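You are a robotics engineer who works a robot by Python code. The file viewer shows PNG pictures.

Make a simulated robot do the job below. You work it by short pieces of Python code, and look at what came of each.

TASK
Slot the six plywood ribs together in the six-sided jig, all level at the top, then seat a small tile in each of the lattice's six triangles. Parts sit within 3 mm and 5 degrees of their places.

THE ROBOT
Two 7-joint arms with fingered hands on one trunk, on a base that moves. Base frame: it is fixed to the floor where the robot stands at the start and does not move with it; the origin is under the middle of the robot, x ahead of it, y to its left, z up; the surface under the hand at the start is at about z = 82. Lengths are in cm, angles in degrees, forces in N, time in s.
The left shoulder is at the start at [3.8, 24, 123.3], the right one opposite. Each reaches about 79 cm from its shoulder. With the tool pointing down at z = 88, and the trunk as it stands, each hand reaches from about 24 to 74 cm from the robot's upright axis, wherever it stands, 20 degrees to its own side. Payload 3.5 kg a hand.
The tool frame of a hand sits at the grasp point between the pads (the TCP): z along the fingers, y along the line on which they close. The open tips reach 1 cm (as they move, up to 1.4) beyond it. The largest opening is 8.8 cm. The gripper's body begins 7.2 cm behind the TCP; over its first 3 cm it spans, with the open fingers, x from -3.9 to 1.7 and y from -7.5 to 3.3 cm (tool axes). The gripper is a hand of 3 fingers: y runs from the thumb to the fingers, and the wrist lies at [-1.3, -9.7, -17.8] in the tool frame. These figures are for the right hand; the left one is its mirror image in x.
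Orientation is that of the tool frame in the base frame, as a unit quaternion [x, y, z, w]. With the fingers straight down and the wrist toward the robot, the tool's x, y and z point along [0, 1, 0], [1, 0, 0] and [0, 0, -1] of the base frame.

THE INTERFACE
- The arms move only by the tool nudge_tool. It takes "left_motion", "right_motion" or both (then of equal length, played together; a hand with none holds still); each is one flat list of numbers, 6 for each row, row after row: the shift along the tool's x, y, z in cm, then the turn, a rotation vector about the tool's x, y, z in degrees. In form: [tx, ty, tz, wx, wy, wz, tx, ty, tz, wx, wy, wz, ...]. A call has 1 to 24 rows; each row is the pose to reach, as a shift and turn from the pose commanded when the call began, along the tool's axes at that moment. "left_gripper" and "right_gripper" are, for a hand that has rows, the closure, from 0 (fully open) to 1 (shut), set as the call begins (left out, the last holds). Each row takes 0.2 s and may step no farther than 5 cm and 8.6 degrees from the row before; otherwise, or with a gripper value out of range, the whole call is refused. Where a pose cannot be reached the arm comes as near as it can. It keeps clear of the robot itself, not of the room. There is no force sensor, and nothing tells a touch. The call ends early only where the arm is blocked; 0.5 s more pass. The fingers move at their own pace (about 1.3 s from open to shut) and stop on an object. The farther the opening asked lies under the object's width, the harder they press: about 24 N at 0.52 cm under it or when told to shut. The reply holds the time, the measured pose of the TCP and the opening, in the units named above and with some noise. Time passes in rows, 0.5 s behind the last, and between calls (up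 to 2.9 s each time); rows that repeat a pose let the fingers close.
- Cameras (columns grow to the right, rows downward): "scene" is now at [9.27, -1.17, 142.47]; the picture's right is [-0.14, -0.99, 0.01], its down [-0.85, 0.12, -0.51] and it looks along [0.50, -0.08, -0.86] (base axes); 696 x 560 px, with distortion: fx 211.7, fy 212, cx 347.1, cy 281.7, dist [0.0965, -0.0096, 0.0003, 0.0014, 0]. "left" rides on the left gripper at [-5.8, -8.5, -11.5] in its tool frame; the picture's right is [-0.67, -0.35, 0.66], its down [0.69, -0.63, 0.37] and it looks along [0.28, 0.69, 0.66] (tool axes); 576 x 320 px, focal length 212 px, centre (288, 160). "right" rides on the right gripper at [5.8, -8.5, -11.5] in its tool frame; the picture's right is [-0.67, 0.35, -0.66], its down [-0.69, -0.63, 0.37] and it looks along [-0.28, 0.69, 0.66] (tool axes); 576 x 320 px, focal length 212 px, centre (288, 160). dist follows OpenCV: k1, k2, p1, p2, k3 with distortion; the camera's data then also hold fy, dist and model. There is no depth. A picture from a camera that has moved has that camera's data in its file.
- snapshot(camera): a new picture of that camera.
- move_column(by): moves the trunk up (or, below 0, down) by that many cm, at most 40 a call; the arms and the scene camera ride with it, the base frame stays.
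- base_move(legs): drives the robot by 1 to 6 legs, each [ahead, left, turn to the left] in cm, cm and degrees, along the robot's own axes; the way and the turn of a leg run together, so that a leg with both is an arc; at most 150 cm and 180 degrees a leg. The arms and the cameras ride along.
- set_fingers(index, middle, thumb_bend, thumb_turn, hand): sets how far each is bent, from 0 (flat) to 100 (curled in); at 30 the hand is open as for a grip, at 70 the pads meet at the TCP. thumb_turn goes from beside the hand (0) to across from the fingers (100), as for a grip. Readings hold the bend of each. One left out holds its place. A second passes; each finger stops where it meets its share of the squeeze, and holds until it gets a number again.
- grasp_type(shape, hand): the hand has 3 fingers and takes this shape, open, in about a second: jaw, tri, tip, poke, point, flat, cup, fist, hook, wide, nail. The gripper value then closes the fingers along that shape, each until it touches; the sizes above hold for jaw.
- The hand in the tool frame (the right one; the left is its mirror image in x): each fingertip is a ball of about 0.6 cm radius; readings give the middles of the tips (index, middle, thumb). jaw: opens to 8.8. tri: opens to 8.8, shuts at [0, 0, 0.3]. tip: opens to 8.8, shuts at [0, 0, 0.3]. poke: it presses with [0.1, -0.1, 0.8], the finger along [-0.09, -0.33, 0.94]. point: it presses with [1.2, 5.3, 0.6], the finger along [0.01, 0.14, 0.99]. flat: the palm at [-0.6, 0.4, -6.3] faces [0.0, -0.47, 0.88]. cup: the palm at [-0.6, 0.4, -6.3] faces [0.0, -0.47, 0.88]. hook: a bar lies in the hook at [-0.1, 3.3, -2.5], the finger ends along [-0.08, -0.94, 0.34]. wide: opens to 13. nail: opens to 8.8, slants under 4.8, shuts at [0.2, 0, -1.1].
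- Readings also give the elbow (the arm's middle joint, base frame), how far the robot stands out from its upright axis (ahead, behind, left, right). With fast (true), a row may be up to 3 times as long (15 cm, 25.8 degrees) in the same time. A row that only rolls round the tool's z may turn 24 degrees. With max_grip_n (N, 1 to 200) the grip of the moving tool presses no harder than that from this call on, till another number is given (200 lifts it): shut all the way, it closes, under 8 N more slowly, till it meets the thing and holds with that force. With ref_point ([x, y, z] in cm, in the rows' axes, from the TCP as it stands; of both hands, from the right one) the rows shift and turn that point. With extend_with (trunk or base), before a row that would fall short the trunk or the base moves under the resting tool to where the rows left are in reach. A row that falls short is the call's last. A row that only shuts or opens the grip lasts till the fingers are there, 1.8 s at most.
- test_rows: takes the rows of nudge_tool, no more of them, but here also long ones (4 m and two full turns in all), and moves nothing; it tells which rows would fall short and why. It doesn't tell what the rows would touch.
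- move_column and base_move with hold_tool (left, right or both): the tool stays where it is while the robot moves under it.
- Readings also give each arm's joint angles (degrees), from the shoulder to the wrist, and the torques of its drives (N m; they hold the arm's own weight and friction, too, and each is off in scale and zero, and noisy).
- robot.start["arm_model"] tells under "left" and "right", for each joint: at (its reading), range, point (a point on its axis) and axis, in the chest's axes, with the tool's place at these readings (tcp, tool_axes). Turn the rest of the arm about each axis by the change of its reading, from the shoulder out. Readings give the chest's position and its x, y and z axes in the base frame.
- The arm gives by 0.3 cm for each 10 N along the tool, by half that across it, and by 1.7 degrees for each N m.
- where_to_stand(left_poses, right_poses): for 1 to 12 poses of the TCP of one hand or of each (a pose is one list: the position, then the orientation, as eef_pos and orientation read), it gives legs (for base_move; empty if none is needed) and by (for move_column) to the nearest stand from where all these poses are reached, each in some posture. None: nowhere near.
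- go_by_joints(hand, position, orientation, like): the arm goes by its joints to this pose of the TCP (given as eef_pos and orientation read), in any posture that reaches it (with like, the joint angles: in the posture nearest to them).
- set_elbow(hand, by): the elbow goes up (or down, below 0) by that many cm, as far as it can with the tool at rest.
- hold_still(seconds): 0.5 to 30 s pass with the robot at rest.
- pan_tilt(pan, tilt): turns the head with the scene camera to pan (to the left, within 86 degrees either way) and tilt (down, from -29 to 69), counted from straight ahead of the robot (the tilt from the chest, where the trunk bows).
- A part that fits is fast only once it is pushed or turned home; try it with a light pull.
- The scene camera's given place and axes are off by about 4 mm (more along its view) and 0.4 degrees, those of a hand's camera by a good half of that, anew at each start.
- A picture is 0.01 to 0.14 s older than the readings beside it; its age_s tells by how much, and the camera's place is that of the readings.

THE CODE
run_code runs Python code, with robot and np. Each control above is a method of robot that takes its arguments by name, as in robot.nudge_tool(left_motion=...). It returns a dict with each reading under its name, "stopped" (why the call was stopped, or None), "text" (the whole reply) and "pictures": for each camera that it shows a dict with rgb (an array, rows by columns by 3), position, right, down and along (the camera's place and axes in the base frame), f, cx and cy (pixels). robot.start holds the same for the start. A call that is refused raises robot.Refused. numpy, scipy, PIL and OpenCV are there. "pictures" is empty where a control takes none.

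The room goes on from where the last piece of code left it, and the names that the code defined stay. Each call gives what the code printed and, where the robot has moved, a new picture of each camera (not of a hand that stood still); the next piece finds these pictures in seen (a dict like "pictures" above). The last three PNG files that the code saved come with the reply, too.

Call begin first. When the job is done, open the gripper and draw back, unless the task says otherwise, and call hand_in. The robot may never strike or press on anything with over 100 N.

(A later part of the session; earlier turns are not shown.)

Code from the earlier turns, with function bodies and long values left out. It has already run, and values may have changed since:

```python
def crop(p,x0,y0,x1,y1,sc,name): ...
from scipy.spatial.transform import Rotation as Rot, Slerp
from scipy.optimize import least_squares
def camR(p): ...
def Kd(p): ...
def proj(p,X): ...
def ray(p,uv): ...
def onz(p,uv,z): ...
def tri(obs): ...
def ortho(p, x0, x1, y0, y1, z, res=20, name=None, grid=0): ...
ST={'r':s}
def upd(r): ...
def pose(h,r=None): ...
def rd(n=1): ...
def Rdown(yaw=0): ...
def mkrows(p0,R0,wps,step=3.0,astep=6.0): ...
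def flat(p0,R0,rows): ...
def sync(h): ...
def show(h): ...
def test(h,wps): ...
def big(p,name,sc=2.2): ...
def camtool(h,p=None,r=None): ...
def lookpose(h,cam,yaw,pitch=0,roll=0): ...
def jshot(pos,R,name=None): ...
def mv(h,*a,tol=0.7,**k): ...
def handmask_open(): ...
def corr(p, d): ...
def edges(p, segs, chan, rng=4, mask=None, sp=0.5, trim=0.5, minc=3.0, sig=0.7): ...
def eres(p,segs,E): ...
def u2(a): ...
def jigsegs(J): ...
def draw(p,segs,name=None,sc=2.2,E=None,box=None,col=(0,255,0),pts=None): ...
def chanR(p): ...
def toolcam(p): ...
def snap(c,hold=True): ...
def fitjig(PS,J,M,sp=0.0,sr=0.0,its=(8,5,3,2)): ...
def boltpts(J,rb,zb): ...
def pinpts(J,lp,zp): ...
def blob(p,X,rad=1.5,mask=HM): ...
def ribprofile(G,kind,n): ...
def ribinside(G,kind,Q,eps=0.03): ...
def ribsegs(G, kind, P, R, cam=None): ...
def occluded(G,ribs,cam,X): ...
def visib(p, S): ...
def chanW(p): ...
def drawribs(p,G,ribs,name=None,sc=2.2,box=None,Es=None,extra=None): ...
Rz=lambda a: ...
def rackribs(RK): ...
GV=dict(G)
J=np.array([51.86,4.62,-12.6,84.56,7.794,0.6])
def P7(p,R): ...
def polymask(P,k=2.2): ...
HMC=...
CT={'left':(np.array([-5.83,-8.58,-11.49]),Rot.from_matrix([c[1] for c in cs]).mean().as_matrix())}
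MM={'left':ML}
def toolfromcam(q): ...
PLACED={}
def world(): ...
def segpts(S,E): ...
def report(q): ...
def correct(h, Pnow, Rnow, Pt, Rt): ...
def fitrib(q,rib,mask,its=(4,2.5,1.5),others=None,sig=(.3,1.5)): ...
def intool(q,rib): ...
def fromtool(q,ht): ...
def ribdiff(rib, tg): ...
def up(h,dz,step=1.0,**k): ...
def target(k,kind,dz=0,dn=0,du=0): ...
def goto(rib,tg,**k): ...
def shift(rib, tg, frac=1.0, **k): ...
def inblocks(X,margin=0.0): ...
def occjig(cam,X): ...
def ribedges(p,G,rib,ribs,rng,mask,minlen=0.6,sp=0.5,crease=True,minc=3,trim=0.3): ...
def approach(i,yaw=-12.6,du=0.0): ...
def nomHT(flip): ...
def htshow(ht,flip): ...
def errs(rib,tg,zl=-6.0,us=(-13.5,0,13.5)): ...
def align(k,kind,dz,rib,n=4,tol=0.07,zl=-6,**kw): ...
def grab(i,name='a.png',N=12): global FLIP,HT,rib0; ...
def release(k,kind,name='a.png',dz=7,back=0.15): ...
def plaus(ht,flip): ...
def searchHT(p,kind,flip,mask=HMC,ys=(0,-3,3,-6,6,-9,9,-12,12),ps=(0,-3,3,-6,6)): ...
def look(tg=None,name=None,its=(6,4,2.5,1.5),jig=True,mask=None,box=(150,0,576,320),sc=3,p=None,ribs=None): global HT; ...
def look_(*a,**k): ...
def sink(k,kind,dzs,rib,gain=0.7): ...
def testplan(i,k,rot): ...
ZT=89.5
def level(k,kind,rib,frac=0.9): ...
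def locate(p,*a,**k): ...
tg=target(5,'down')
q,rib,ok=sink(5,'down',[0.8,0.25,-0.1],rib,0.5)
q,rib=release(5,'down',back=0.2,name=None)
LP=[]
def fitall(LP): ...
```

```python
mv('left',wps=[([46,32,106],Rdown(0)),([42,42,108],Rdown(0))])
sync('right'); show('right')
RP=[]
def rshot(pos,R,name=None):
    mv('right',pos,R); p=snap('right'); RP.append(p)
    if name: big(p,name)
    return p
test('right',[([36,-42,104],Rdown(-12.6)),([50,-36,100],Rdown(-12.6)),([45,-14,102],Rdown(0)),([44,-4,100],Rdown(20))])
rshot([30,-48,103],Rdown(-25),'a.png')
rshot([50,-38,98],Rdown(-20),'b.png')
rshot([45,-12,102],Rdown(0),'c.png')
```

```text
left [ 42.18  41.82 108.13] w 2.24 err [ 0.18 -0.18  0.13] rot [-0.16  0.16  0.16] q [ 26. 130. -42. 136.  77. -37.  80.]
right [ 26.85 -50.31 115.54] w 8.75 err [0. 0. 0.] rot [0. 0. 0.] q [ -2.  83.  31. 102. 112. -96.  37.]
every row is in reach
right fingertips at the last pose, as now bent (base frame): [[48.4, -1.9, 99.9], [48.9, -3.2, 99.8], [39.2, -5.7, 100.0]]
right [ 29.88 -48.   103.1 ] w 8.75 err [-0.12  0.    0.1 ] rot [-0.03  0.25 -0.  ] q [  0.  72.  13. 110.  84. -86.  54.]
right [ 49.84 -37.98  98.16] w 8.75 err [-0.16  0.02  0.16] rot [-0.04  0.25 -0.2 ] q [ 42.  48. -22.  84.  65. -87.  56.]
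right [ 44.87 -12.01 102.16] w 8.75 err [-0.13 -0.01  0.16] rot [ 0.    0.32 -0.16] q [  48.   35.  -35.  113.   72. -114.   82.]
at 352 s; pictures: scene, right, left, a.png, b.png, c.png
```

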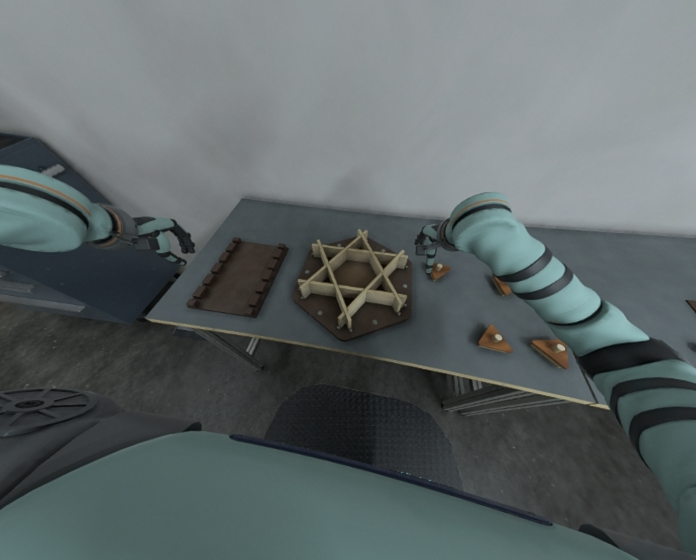

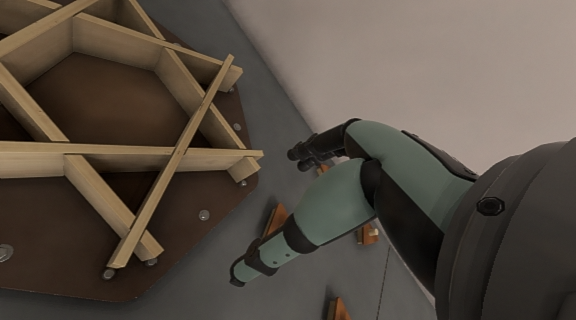

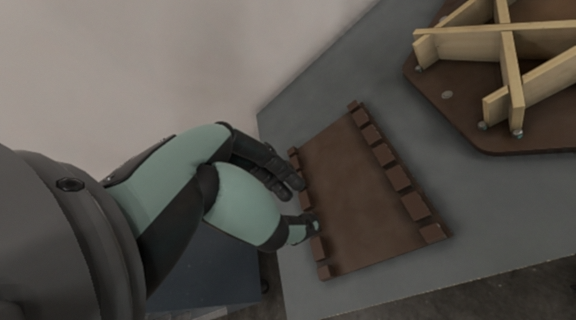

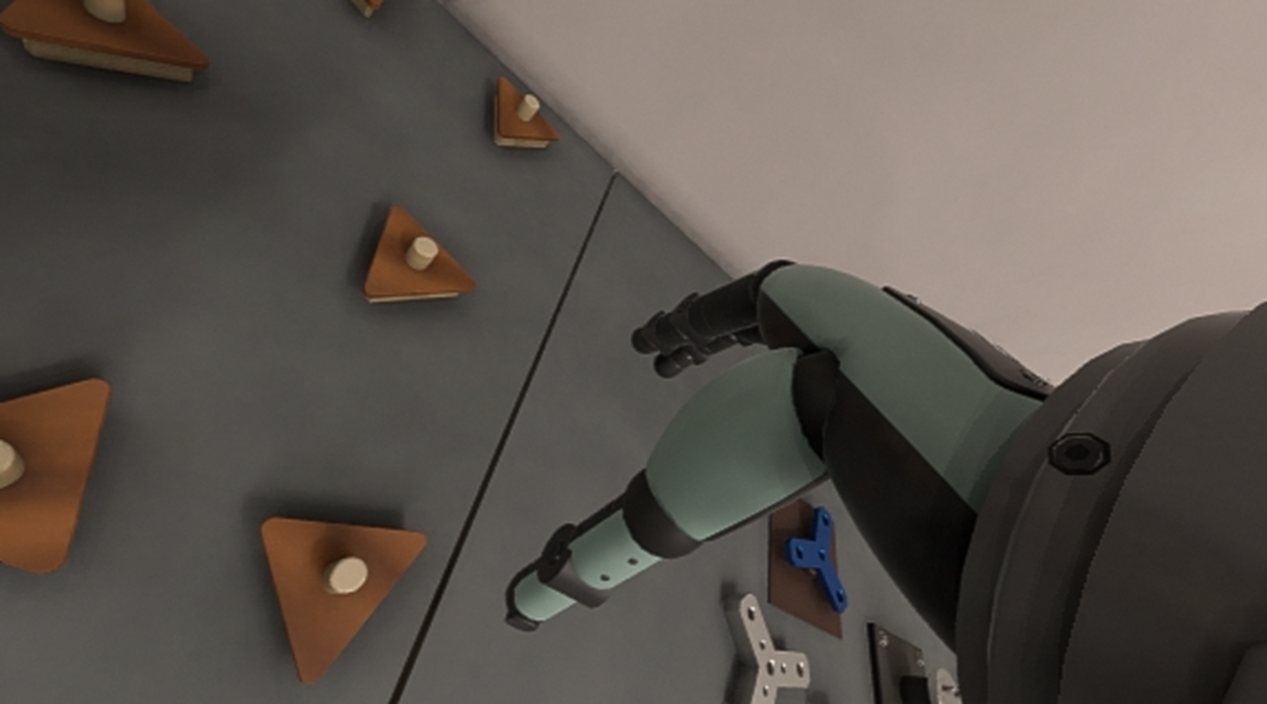

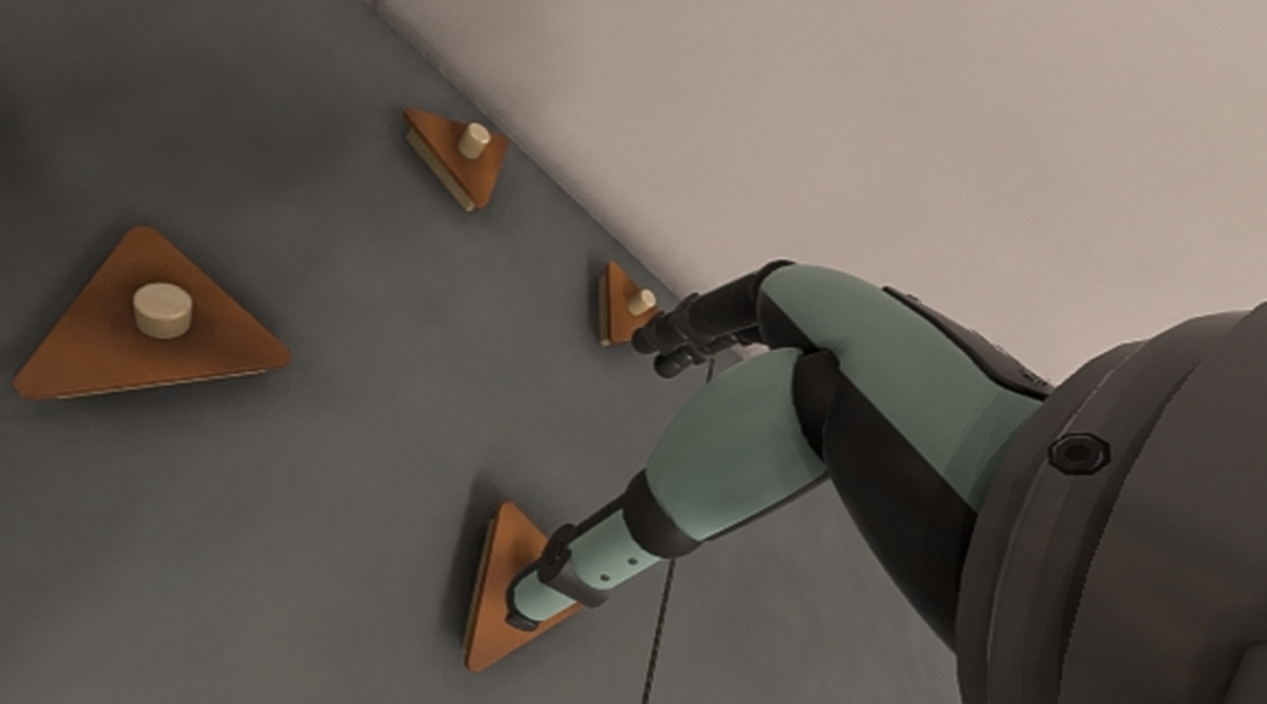

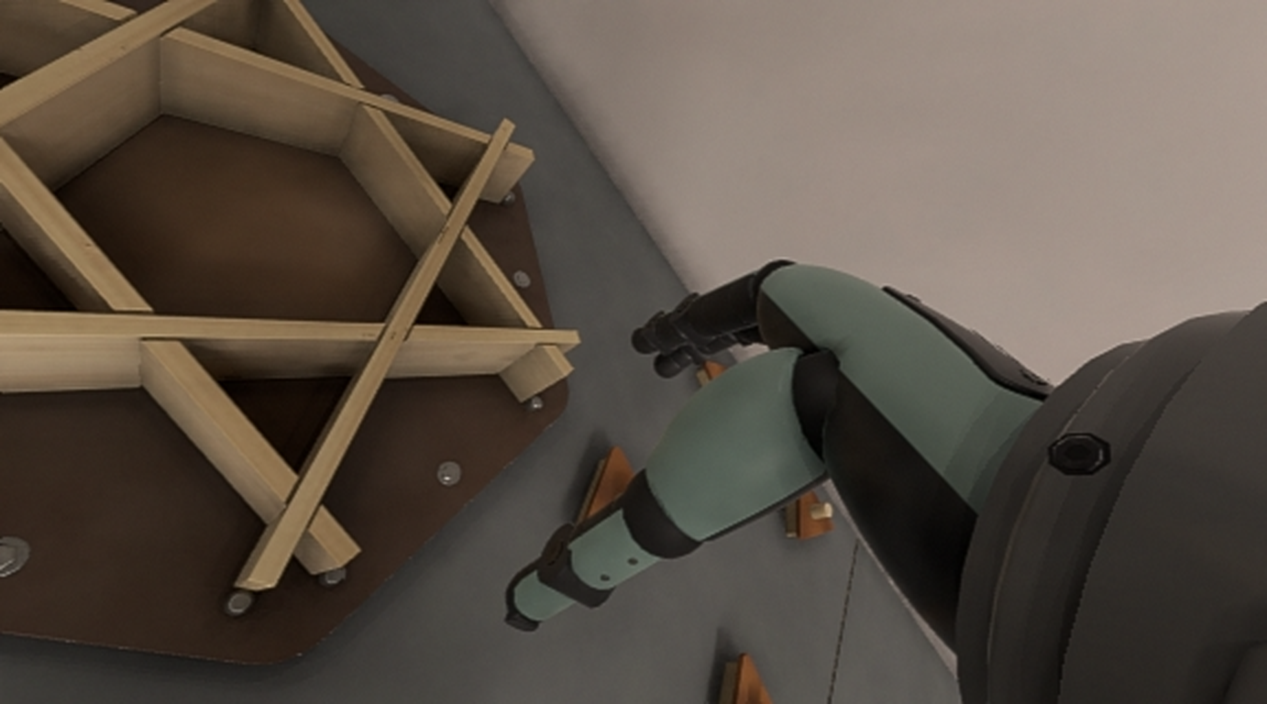

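```python
rshot([50,-4,98],Rdown(35))
rshot([56,-8,98],Rdown(-20))
rshot([44,-2,97],Rdown(10))
rshot([44,-30,93],Rdown(0),'a.png')
rshot([36,-40,92],Rdown(-40),'b.png')
rshot([30,-42,94],Rdown(20),'c.png')
```

```text
right [49.95 -4.14 98.11] w 8.75 err [-0.05 -0.14  0.11] rot [-0.   -0.26  0.08] q [ 53.  25. -38.  91.  74. -87.  32.]
right [55.99 -7.95 97.99] w 8.75 err [-0.01  0.05 -0.01] rot [ 0.23 -0.12 -0.11] q [  58.   14.  -37.   78.   50. -107.   88.]
right [43.88 -2.08 97.11] w 8.75 err [-0.12 -0.08  0.11] rot [-0.13 -0.34 -0.02] q [  45.   20.  -42.  109.   58. -110.   75.]
right [ 43.99 -30.02  92.96] w 8.76 err [-0.01 -0.02 -0.04] rot [ 0.    0.   -0.16] q [ 29.  49. -22. 101.  66. -80.  44.]
right [ 35.75 -40.1   92.08] w 8.76 err [-0.25 -0.1   0.08] rot [-0.11 -0.3  -0.1 ] q [ 14.  53. -12. 110.  55. -96.  84.]
right [ 29.95 -42.16  94.06] w 8.76 err [-0.05 -0.16  0.06] rot [-0.09  0.07 -0.21] q [  0.  70.  -0. 102. 102. -66.  -7.]
at 368 s; pictures: scene, right, a.png, b.png, c.png
```

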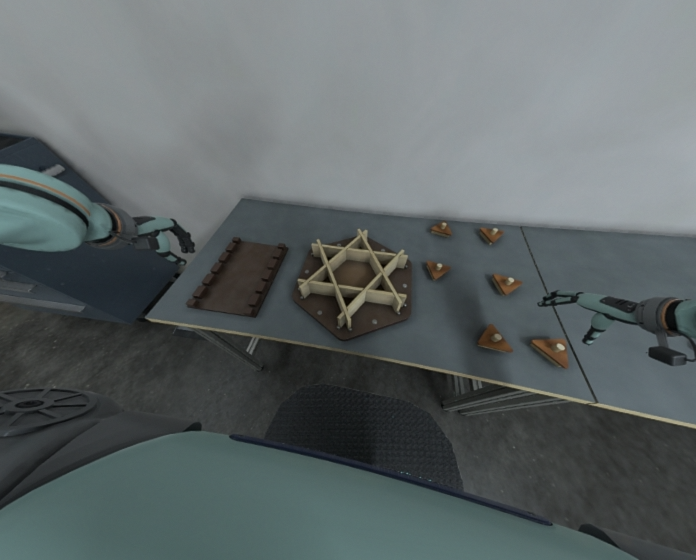

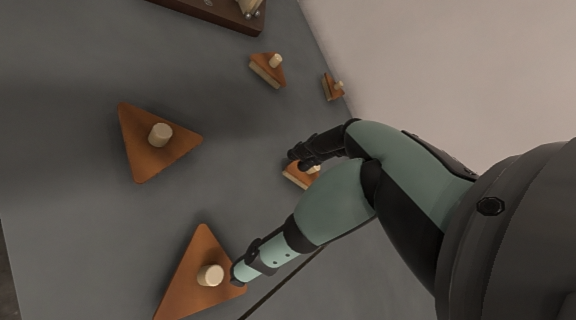

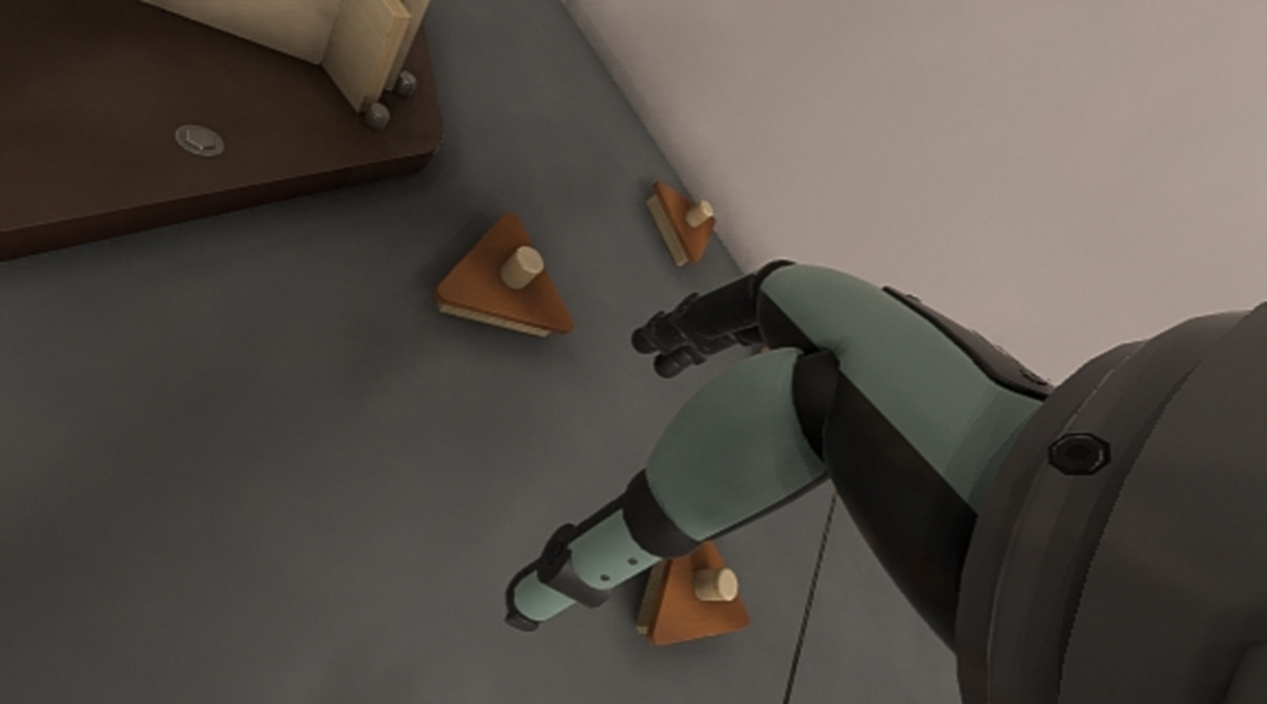

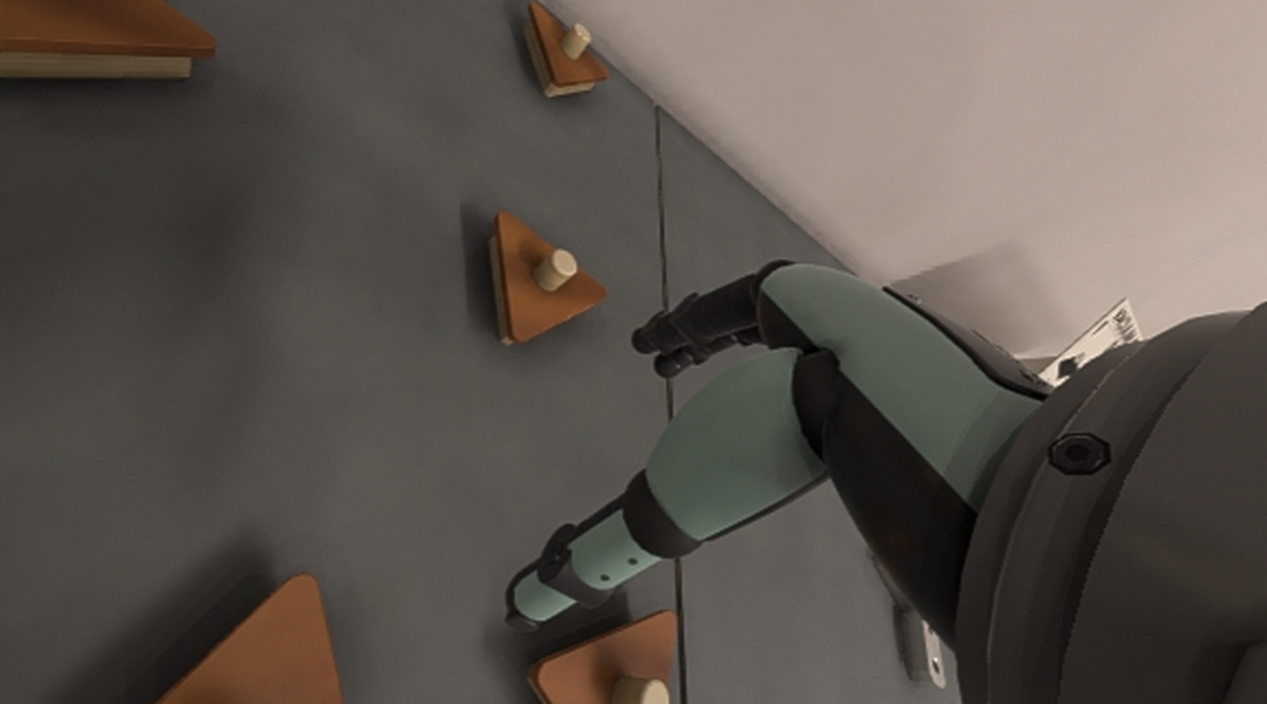

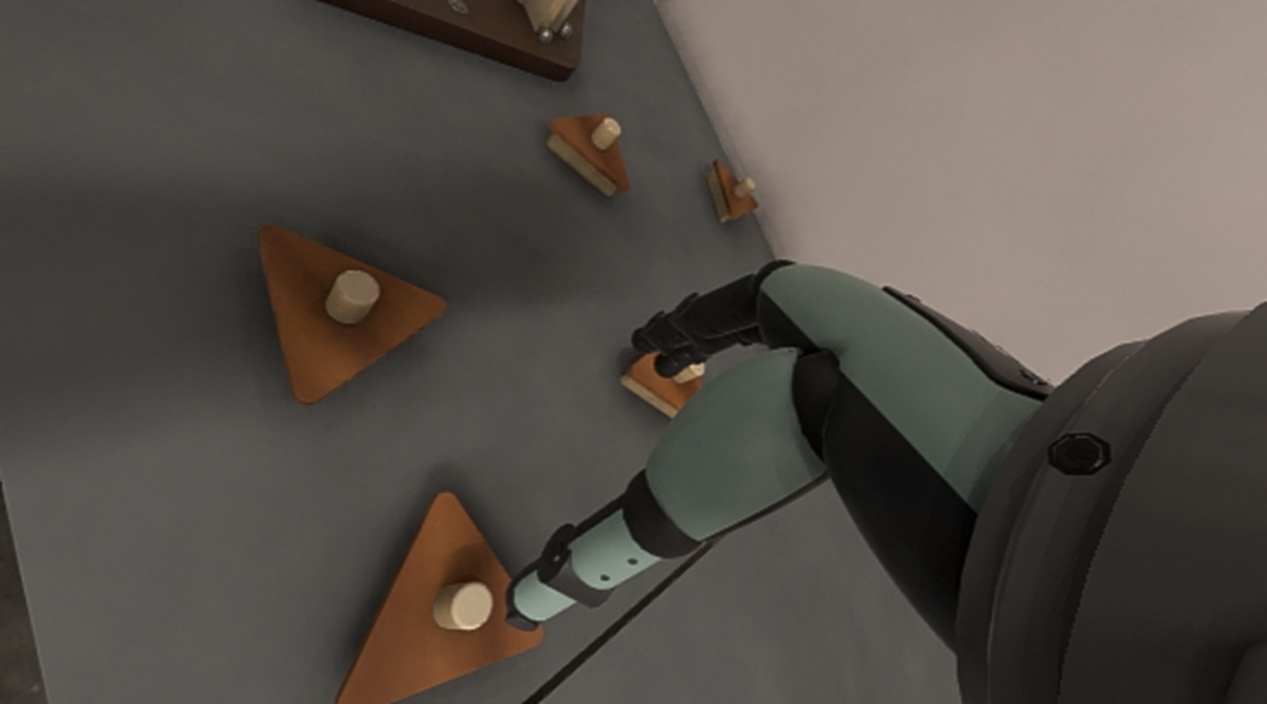

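```python
HMR=polymask([(1267,290),(1140,330),(1040,385),(895,278),(785,250),(690,285),(622,330),(645,385),(680,392),(635,470),(545,520),(495,595),(505,640),(545,640),(710,560),(830,495),(935,660),(940,704),(1267,704)])
cs=[camtool('right',p,p['read']) for p in RP]
CT['right']=(np.mean([c[0] for c in cs],0),Rot.from_matrix([c[1] for c in cs]).mean().as_matrix()); print(CT['right'],np.std([c[0] for c in cs],0))
MM['right']=np.zeros(6)
QS=[locate(p,HMR,its=(7,4,2.5,1.5),sig=(.4,.5)) for p in RP[2:6]]
for q,p in zip(QS,RP[2:6]): print(q['D'],q['res'],len(q['E']),'world shift',q['position']-p['position'])
drawribs(QS[1],GV,world(),'a.png',3,(0,0,426,320),[QS[1]['E']])
k=2.2
print('T3 knob',tri([(RP[1],(163/k,299/k)),(RP[6],(530/k,260/k)),(RP[8],(611/k,126/k))]))
print('T4 knob',tri([(RP[0],(425/k,248/k)),(RP[6],(726/k,585/k)),(RP[7],(564/k,262/k))]))
print('T2 knob',tri([(RP[0],(532/k,102/k)),(RP[1],(648/k,298/k)),(RP[7],(582/k,33/k))]))
print('T1 knob',tri([(RP[1],(479/k,133/k)),(RP[6],(707/k,209/k)),(RP[8],(750/k,184/k))]))
print('T6 knob',tri([(RP[0],(350/k,575/k)),(RP[8],(470/k,605/k))]))
print('T5 knob',onz(RP[8],(357/k,289/k),86))
print('T3 corner',tri([(RP[1],(288/k,357/k)),(RP[6],(513/k,214/k))]),tri([(RP[1],(17/k,385/k)),(RP[6],(437/k,295/k))]))
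W=np.r_[onz(RP[1],[(378/k,8/k),(660/k,282/k)],82),onz(RP[6],[(563/k,5/k),(740/k,268/k)],82),onz(RP[0],[(445/k,5/k),(730/k,275/k)],82)]
print(W,W@u2(-12.6))
```

```text
(array([  5.9 ,  -8.55, -11.51]), array([[-0.67,  0.35, -0.66],
       [-0.69, -0.63,  0.36],
       [-0.29,  0.69,  0.66]])) [0.12 0.06 0.1 ]
[ 0.02 -0.03  0.25 -0.01  0.16  0.09] 0.14627572224049323 472 world shift [ 0.19 -0.06 -0.14]
[0.04 0.04 0.43 0.21 0.1  0.15] 0.1465262813124226 483 world shift [ 0.34  0.02 -0.27]
[-0.16  0.01  0.33  0.46  0.17  0.32] 0.2565222508550987 273 world shift [ 0.16 -0.05 -0.33]
[-0.12  0.02  0.46  0.29  0.05  0.11] 0.15611934500451255 528 world shift [ 0.28 -0.02 -0.39]
T3 knob (array([ 54.07, -23.98,  86.02]), [array([0.09, 0.2 ]), array([-1.47,  0.08]), array([0.97, 0.1 ])])
T4 knob (array([ 46.78, -43.39,  86.38]), [array([ 0.54, -1.05]), array([-0.86,  0.61]), array([0.09, 0.55])])
T2 knob (array([ 69.45, -48.3 ,  86.08]), [array([ 0.43, -0.22]), array([-0.39,  0.35]), array([-0.18, -0.14])])
T1 knob (array([ 74.22, -31.49,  86.12]), [array([0.56, 0.18]), array([-0.79,  0.25]), array([ 0.38, -0.33])])
T6 knob (array([ 26.25, -45.1 ,  85.96]), [array([0.18, 0.07]), array([-0.08, -0.24])])
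T5 knob [[ 28.96 -31.8   86.  ]]
T3 corner (array([ 51.41, -25.49,  90.49]), [array([-55.07, -14.51]), array([26.86, 23.33])]) (array([ 49.93, -22.09,  84.06]), [array([1.37, 1.08]), array([-0.31, -0.98])])
[[ 84.74 -21.46  82.  ]
 [ 77.05 -53.02  82.  ]
 [ 86.87  -9.08  82.  ]
 [ 80.47 -40.11  82.  ]
 [ 80.59 -38.18  82.  ]
 [ 70.15 -84.17  82.  ]] [87.38 86.76 86.76 87.28 86.98 86.82]
at 368 s; pictures: a.png
```

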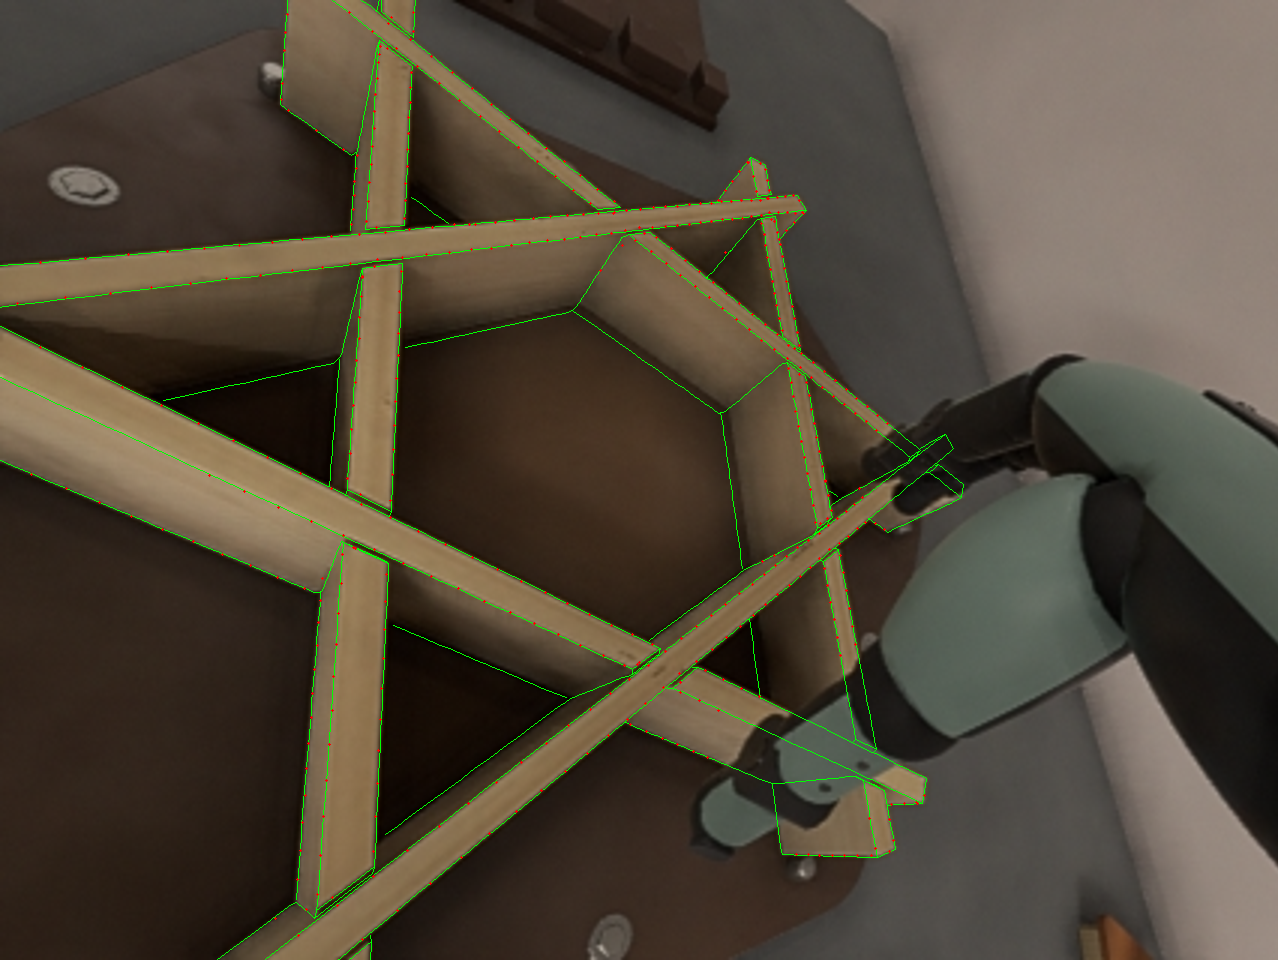

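```python
MM['right']=np.array([-0.05,0.01,0.2,0.22,0.12,0.15]); CT['right']=(np.array([5.85,-8.56,-11.5]),CT['right'][1])
TG=dict(rc=2.6,tc=0.4,rp=2.05,hp=1.5,rk=0.8,hk=2.0)
def chanO(p):
    a=p['rgb'].astype(float); return 1.5*(a[...,0]-a[...,2])
def chanY(p):
    a=p['rgb'].astype(float); return a[...,1]+0.5*a[...,2]
def tilesegs(T,P,R,cam):
    # local: origin at the middle of the cap's top; a corner along +x. returns (A,B,I,pol,chan,tag)
    c=R.inv().apply(cam-P); S=[]; Z=np.array([0,0,1.])
    for j in range(3):
        n=u2(60+120*j); t=u2(150+120*j); hl=T['rc']*np.sqrt(3)-1.1; m=n*T['rc']
        if (c-m)@n<0: S.append((m-t*hl,m+t*hl,-n,1,'O','c%d'%j))
        else:
            m2=m-Z*T['tc']; S.append((m2-t*hl,m2+t*hl,-n*0.3+Z,1,'O','e%d'%j))
        m3=n*T['rp']-Z*(T['tc']+T['hp']); hl=T['rp']*np.sqrt(3)-0.9
        v=c-m3
        if v@n>0 and (v@n)/v[2]*T['hp']>T['rc']-T['rp']+0.25: S.append((m3-t*hl,m3+t*hl,Z,1,'W','p%d'%j))
    a0=np.degrees(np.arctan2(c[1],c[0]))
    for j,a in enumerate(range(105,256,30)):
        m=u2(a0+a)*T['rk']+Z*T['hk']; t=u2(a0+a+90)*0.12; S.append((m-t,m+t,-u2(a0+a),1,'Y','k%d'%j))
    for j,a in enumerate(range(-60,61,30)):
        m=u2(a0+a)*T['rk']; t=u2(a0+a+90)*0.12; S.append((m-t,m+t,-u2(a0+a)+Z,1,'Y','b%d'%j))
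    for j,a in enumerate((-87,87)):
        m=u2(a0+a)*T['rk']; S.append((m+Z*0.1,m+Z*(T['hk']-0.2),-u2(a0+a),1,'Y','s%d'%j))
    return {s_[5]:(R.apply(s_[0])+P,R.apply(s_[1])+P,R.apply(s_[2]),s_[3],s_[4]) for s_ in S}
def knobocc(T,P,R,cam,X,m=0.15):
    c=R.inv().apply(cam-P); x=R.inv().apply(X-P); o=np.zeros(len(X),bool)
    for z in np.linspace(0.05,T['hk'],8):
        t=(z-x[:,2])/(c[2]-x[:,2]); y=x+t[:,None]*(c-x); o|=(t>0)&(np.hypot(y[:,0],y[:,1])<T['rk']+m)
    return o
def tileedges(q,T,P,R,rng,mask,use='cepkbs',occ=None):
    S=tilesegs(T,P,R,q['position']); CH={'O':chanO(q),'W':chanW(q),'Y':chanY(q)}; out=[]
    for tag,sg in S.items():
        if tag[0] not in use: continue
        E=edges(q,[sg[:4]],CH[sg[4]],rng,mask,sp=0.3,trim=0.15,minc=3)
        if len(E):
            X=segpts([sg],E); ok=np.ones(len(E),bool)
            if tag[0] in 'cep': ok&=~knobocc(T,P,R,q['position'],X)
            if occ is not None: ok&=~occ(X)
            if ok.any(): out.append((tag,E[ok]))
    return out
def tileres(q,T,P,R,TE):
    S=tilesegs(T,P,R,q['position']); r=[]
    for tag,E in TE:
        if tag not in S and tag[0] in 'ce': tag={'c':'e','e':'c'}[tag[0]]+tag[1]
        r.append(eres(q,[S[tag]],E) if tag in S else np.zeros(len(E)))
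    return np.concatenate(r) if r else np.zeros(0)
def drawtiles(q,tiles,name,sc=3,box=None,extra=[]):
    S=[]
    for P,R in tiles: S+=list(tilesegs(TG,P,R,q['position']).values())
    return draw(q,S+extra,name,sc,None,box)
RQ=[corr(p,MM['right']) for p in RP]
TK=np.array([[74.3,-31.5],[69.55,-48.3],[54.15,-24.0],[46.9,-43.4],[29.0,-31.8],[26.3,-45.1]])
# first yaw by colour overlap
def tilescore(q,xy,yaw,z=83.9):
    pts=np.array([np.r_[xy,z]+r_*u2(yaw+120*j) for j in range(3) for r_ in(3.0,3.5,4.0)]); uv=proj(q,pts)
    ok=(uv[:,0]>1)&(uv[:,0]<574)&(uv[:,1]>1)&(uv[:,1]<318)&(((pts-q['position'])@q['along'])>3)
    uv=uv[ok].astype(int); ok=~HMR[uv[:,1],uv[:,0]]; return chanO(q)[uv[ok,1],uv[ok,0]].sum()
TY=np.array([max(range(-60,60,3),key=lambda y:sum(tilescore(q,xy,y) for q in RQ)) for xy in TK],float); print(TY)
TL=np.c_[TK,TY]; ZC=83.9; DD=np.zeros((len(RQ),6)); TKY=list(TG)
use=[0,1,6,7,8]
for rng in(6,4,2.5,1.5):
    TE={(i,t):tileedges(corr(RQ[i],DD[i]),TG,np.r_[TL[t,:2],ZC],Rz(TL[t,2]),rng,HMR) for i in use for t in range(6)}
    def f(x):
        T=dict(zip(TKY,x[:6])); zc=x[6]; tl=x[7:25].reshape(6,3); dd=x[25:].reshape(-1,6); r=[]
        for n_,i in enumerate(use):
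            q=corr(RQ[i],dd[n_])
            for t in range(6):
                if TE[i,t]: r.append(tileres(q,T,np.r_[tl[t,:2],zc],Rz(tl[t,2]),TE[i,t])/0.4)
        r+=[(dd/np.array([.1]*3+[.15]*3)).ravel(),[(zc-T['tc']-T['hp']-82)/0.05,(T['tc']-0.4)/0.1]]
        return np.concatenate(r)
    o=least_squares(f,np.r_[[TG[k] for k in TKY],ZC,TL.ravel(),DD[use].ravel()],loss='soft_l1',max_nfev=6)
    TG=dict(zip(TKY,o.x[:6])); ZC=o.x[6]; TL=o.x[7:25].reshape(6,3); DD[use]=o.x[25:].reshape(-1,6)
    print(o.x[:7],np.median(abs(o.fun))*0.4)
print(TL,DD[use])
tiles=[(np.r_[t[:2],ZC],Rz(t[2])) for t in TL]
drawtiles(corr(RQ[6],DD[6]),tiles,'a.png',7,(180,60,350,170))
drawtiles(corr(RQ[7],DD[7]),tiles,'b.png',4,(0,0,300,170))
P,R=toolfromcam(RQ[6]); draw(RQ[6],[],'c.png',5,None,(210,120,350,300),pts=R.apply(np.array(RP[6]['read']['right_fingertips']))+P)
```

```text
[-24.  42.  39.  30. -12.  54.]
[ 2.52  0.47  2.09  1.55  0.67  2.1  84.21] 0.8548048946287964
[ 2.53  0.37  2.06  1.69  0.8   1.95 84.13] 0.5604590691083335
[ 2.57  0.32  2.11  1.77  0.76  1.98 84.13] 0.22534036651105352
[ 2.56  0.29  2.16  1.75  0.77  1.98 84.03] 0.1723617877983699
[[ 74.78 -31.69 -27.22]
 [ 70.19 -48.87  40.7 ]
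 [ 54.19 -24.28  35.56]
 [ 47.27 -43.87  32.27]
 [ 29.19 -31.99 -16.16]
 [ 26.42 -45.32  61.77]] [[ 0.06 -0.04 -0.19 -0.16  0.5  -0.06]
 [-0.16 -0.   -0.02  0.06  0.58 -0.1 ]
 [-0.1   0.32  0.15  0.16  0.12 -0.05]
 [-0.03  0.04 -0.02  0.05  0.07  0.09]
 [ 0.13  0.16  0.04 -0.2  -0.05  0.07]]
at 368 s; pictures: a.png, b.png, c.png
```

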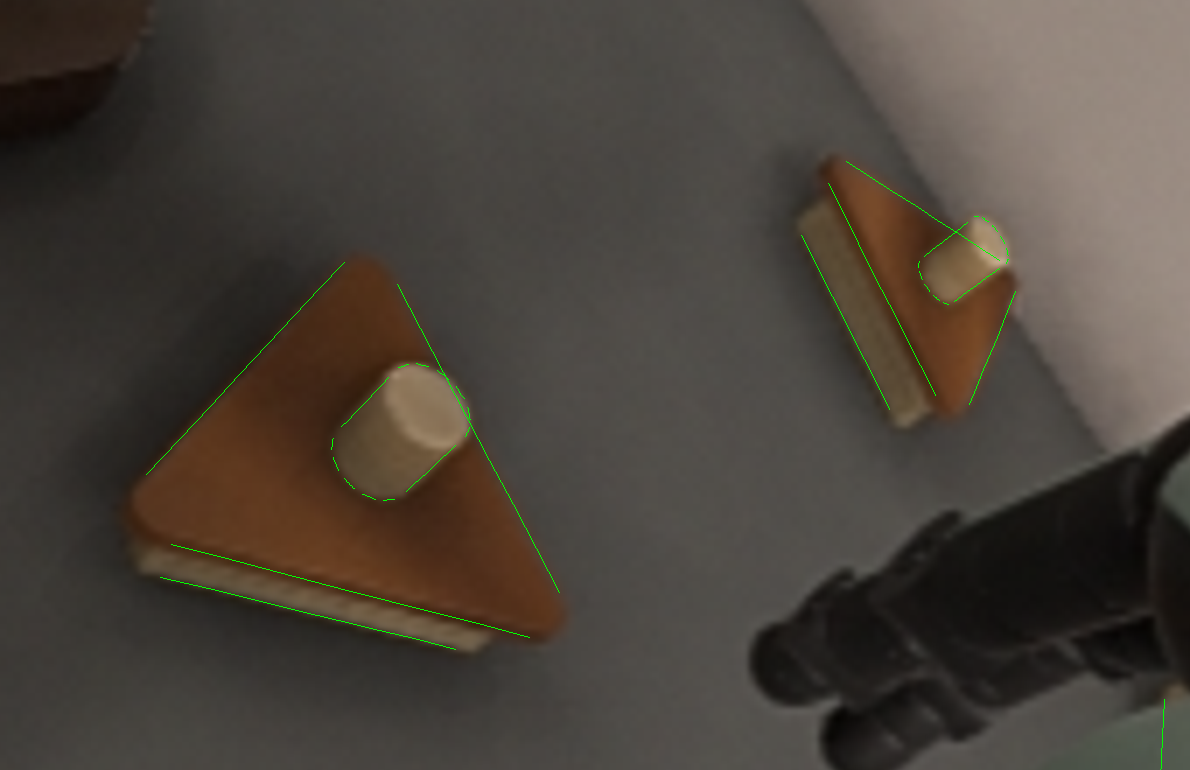

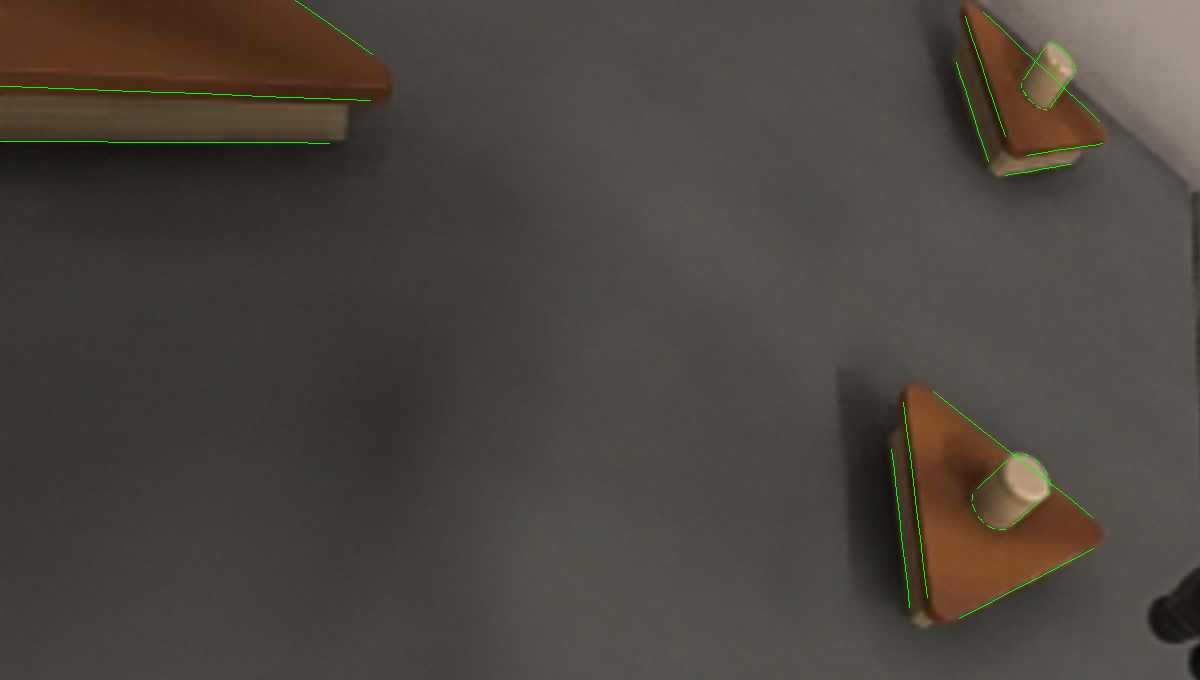

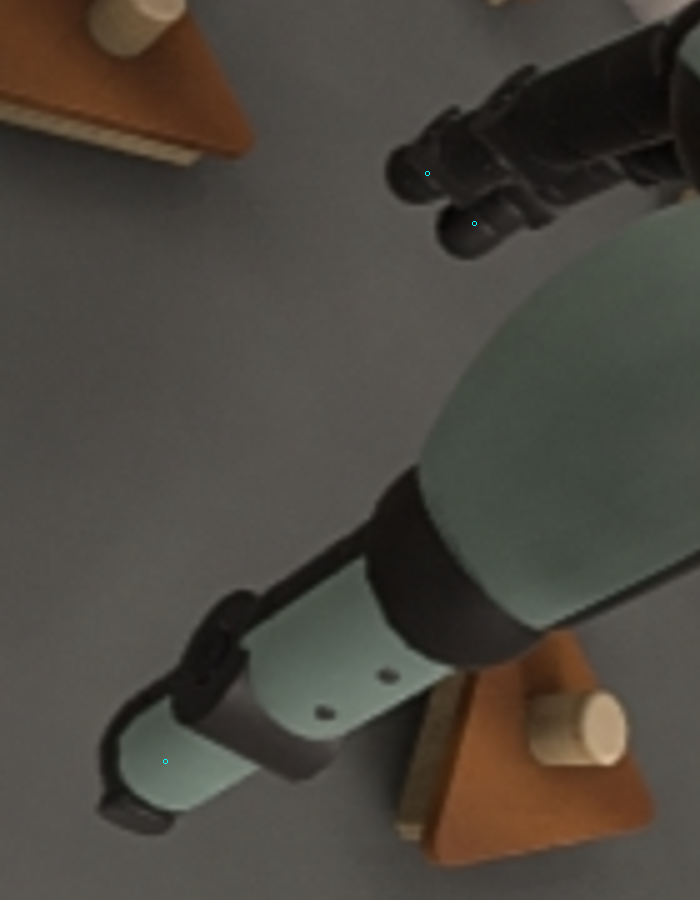

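```python
TG=dict(rc=2.56,tc=0.32,rp=2.12,hp=1.7,rk=0.78,hk=2.0); ZC=84.0
def cell(k,dz=0): return np.r_[J[:2],ZT+TG['tc']+dz]+J[4]*4/3*u2(J[2]+60*k),J[2]+60*k
def wrap(a,m=120): return (a+m/2)%m-m/2
# tile, cell, hand yaw at the pick
TP=[(2,1,0),(5,2,-12),(4,4,-5),(3,3,-12),(0,0,-12),(1,5,-15)]
for t,k,y in TP:
    d=wrap(cell(k)[1]-TL[t,2]); a=np.r_[TL[t,:2],85.3]; b=cell(k)[0]+[0,0,1.3]
    print('tile',t,'cell',k,'turn',round(d,1),b)
    print(robot.where_to_stand(right_poses=[P7(a,Rdown(y)),P7(a+[0,0,10],Rdown(y)),P7(b,Rdown(y+d)),P7(b+[0,0,5],Rdown(y+d))])['text'].replace('\n',' '))
r=upd(robot.grasp_type(shape='tri',hand='right'))
for g in(0.55,0.7,0.8):
    mv('right',grip=g,hold=3,quiet=True); print(g,ST['r']['right_width'],ST['r']['right_fingertips'])
p=snap('right'); q=corr(p,MM['right']); P,R=toolfromcam(q); draw(q,[],'c.png',8,None,(230,140,350,270),pts=R.apply(np.array(p['read']['right_fingertips']))+P)
```

```text
tile 2 cell 1 turn 11.8 [58.89 12.27 91.12]
legs: [[7.5, 7.5, 0.0]] by: -10.0
tile 5 cell 2 turn 45.6 [48.75 14.54 91.12]
legs: [[7.5, 0.0, 0.0]] by: 0.0
tile 4 cell 4 turn 3.6 [44.83 -3.03 91.12]
legs: [] by: 0.0
tile 3 cell 3 turn 15.1 [41.72  6.89 91.12]
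legs: [] by: -10.0
tile 0 cell 0 turn 14.6 [62.    2.35 91.12]
legs: [[15.0, 0.0, 0.0], [0.0, 0.0, 15.0]] by: -10.0
tile 1 cell 5 turn 6.7 [54.97 -5.3  91.12]
legs: [[15.0, -7.5, 0.0], [0.0, 0.0, 15.0]] by: -10.0
0.55 3.9 [[0.7, 2.53, 0.25], [-0.7, 2.44, 0.31], [-0.03, -2.58, 0.24]]
0.7 2.42 [[0.78, 1.81, 0.36], [-0.69, 1.87, 0.31], [-0.05, -1.88, 0.34]]
0.8 1.72 [[0.69, 1.45, 0.34], [-0.73, 1.39, 0.3], [0.05, -1.59, 0.28]]
at 375 s; pictures: scene, right, c.png
```

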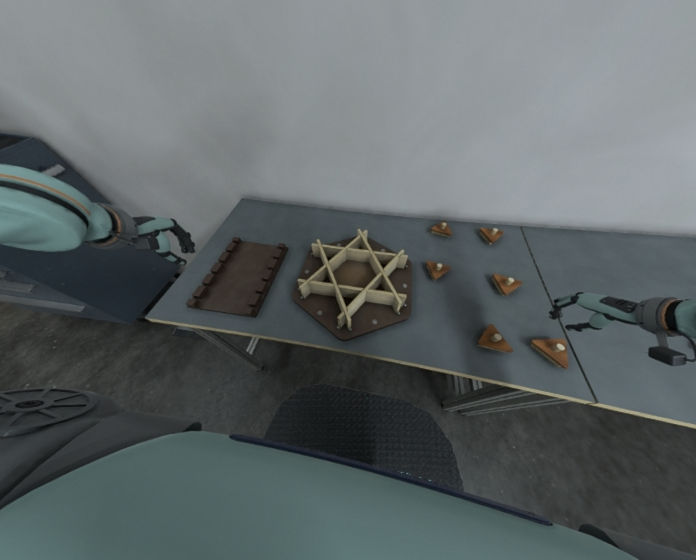

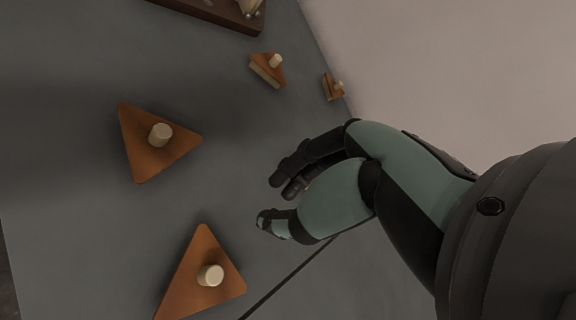

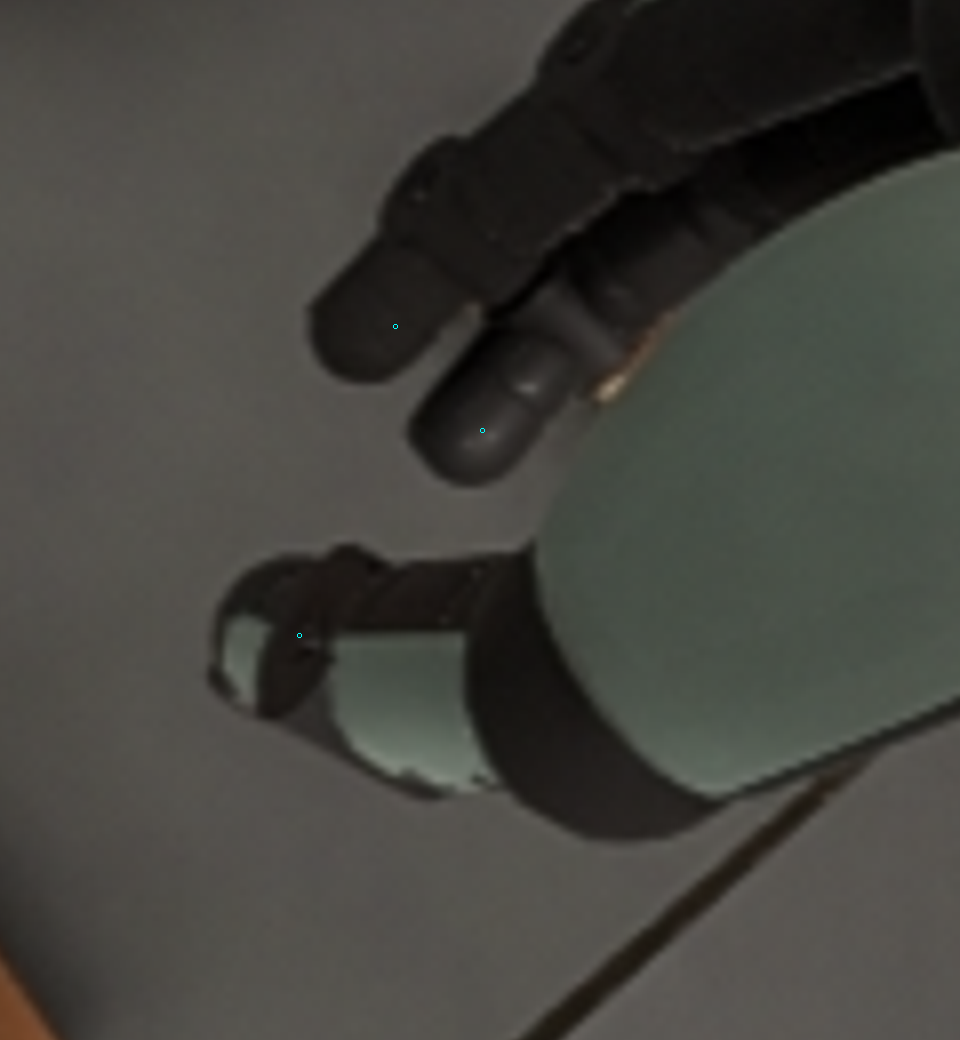

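```python
CT['right']=(CT['right'][0]+0.12*CT['right'][1][0],CT['right'][1])
test('right',[([28,-36,99],Rdown(85))])
p=rshot([28,-36,99],Rdown(85))
q=corr(p,MM['right']); rx,ry,_=ST['r']['robot x, y, heading']
segs=[]
for rad in(10,15,20):
    pts=[np.array([rx,ry,82])+rad*u2(a) for a in range(0,361,15)]; segs+=[(pts[i],pts[i+1]) for i in range(24)]
q2=dict(q); q2['rgb']=np.clip(q['rgb'].astype(float)**0.6*9.5,0,255).astype(np.uint8)
draw(q2,segs,'a.png')
```

```text
every row is in reach
right fingertips at the last pose, as now bent (base frame): [[27.3, -34.5, 98.8], [28.7, -34.7, 98.8], [27.8, -37.6, 98.8]]
right [ 27.92 -36.01  99.01] w 1.73 err [-0.08 -0.01  0.01] rot [-0.34  0.13 -0.39] q [  21.   72.  -13.   96.  146. -109.  -45.]
at 378 s; pictures: scene, right, a.png
```

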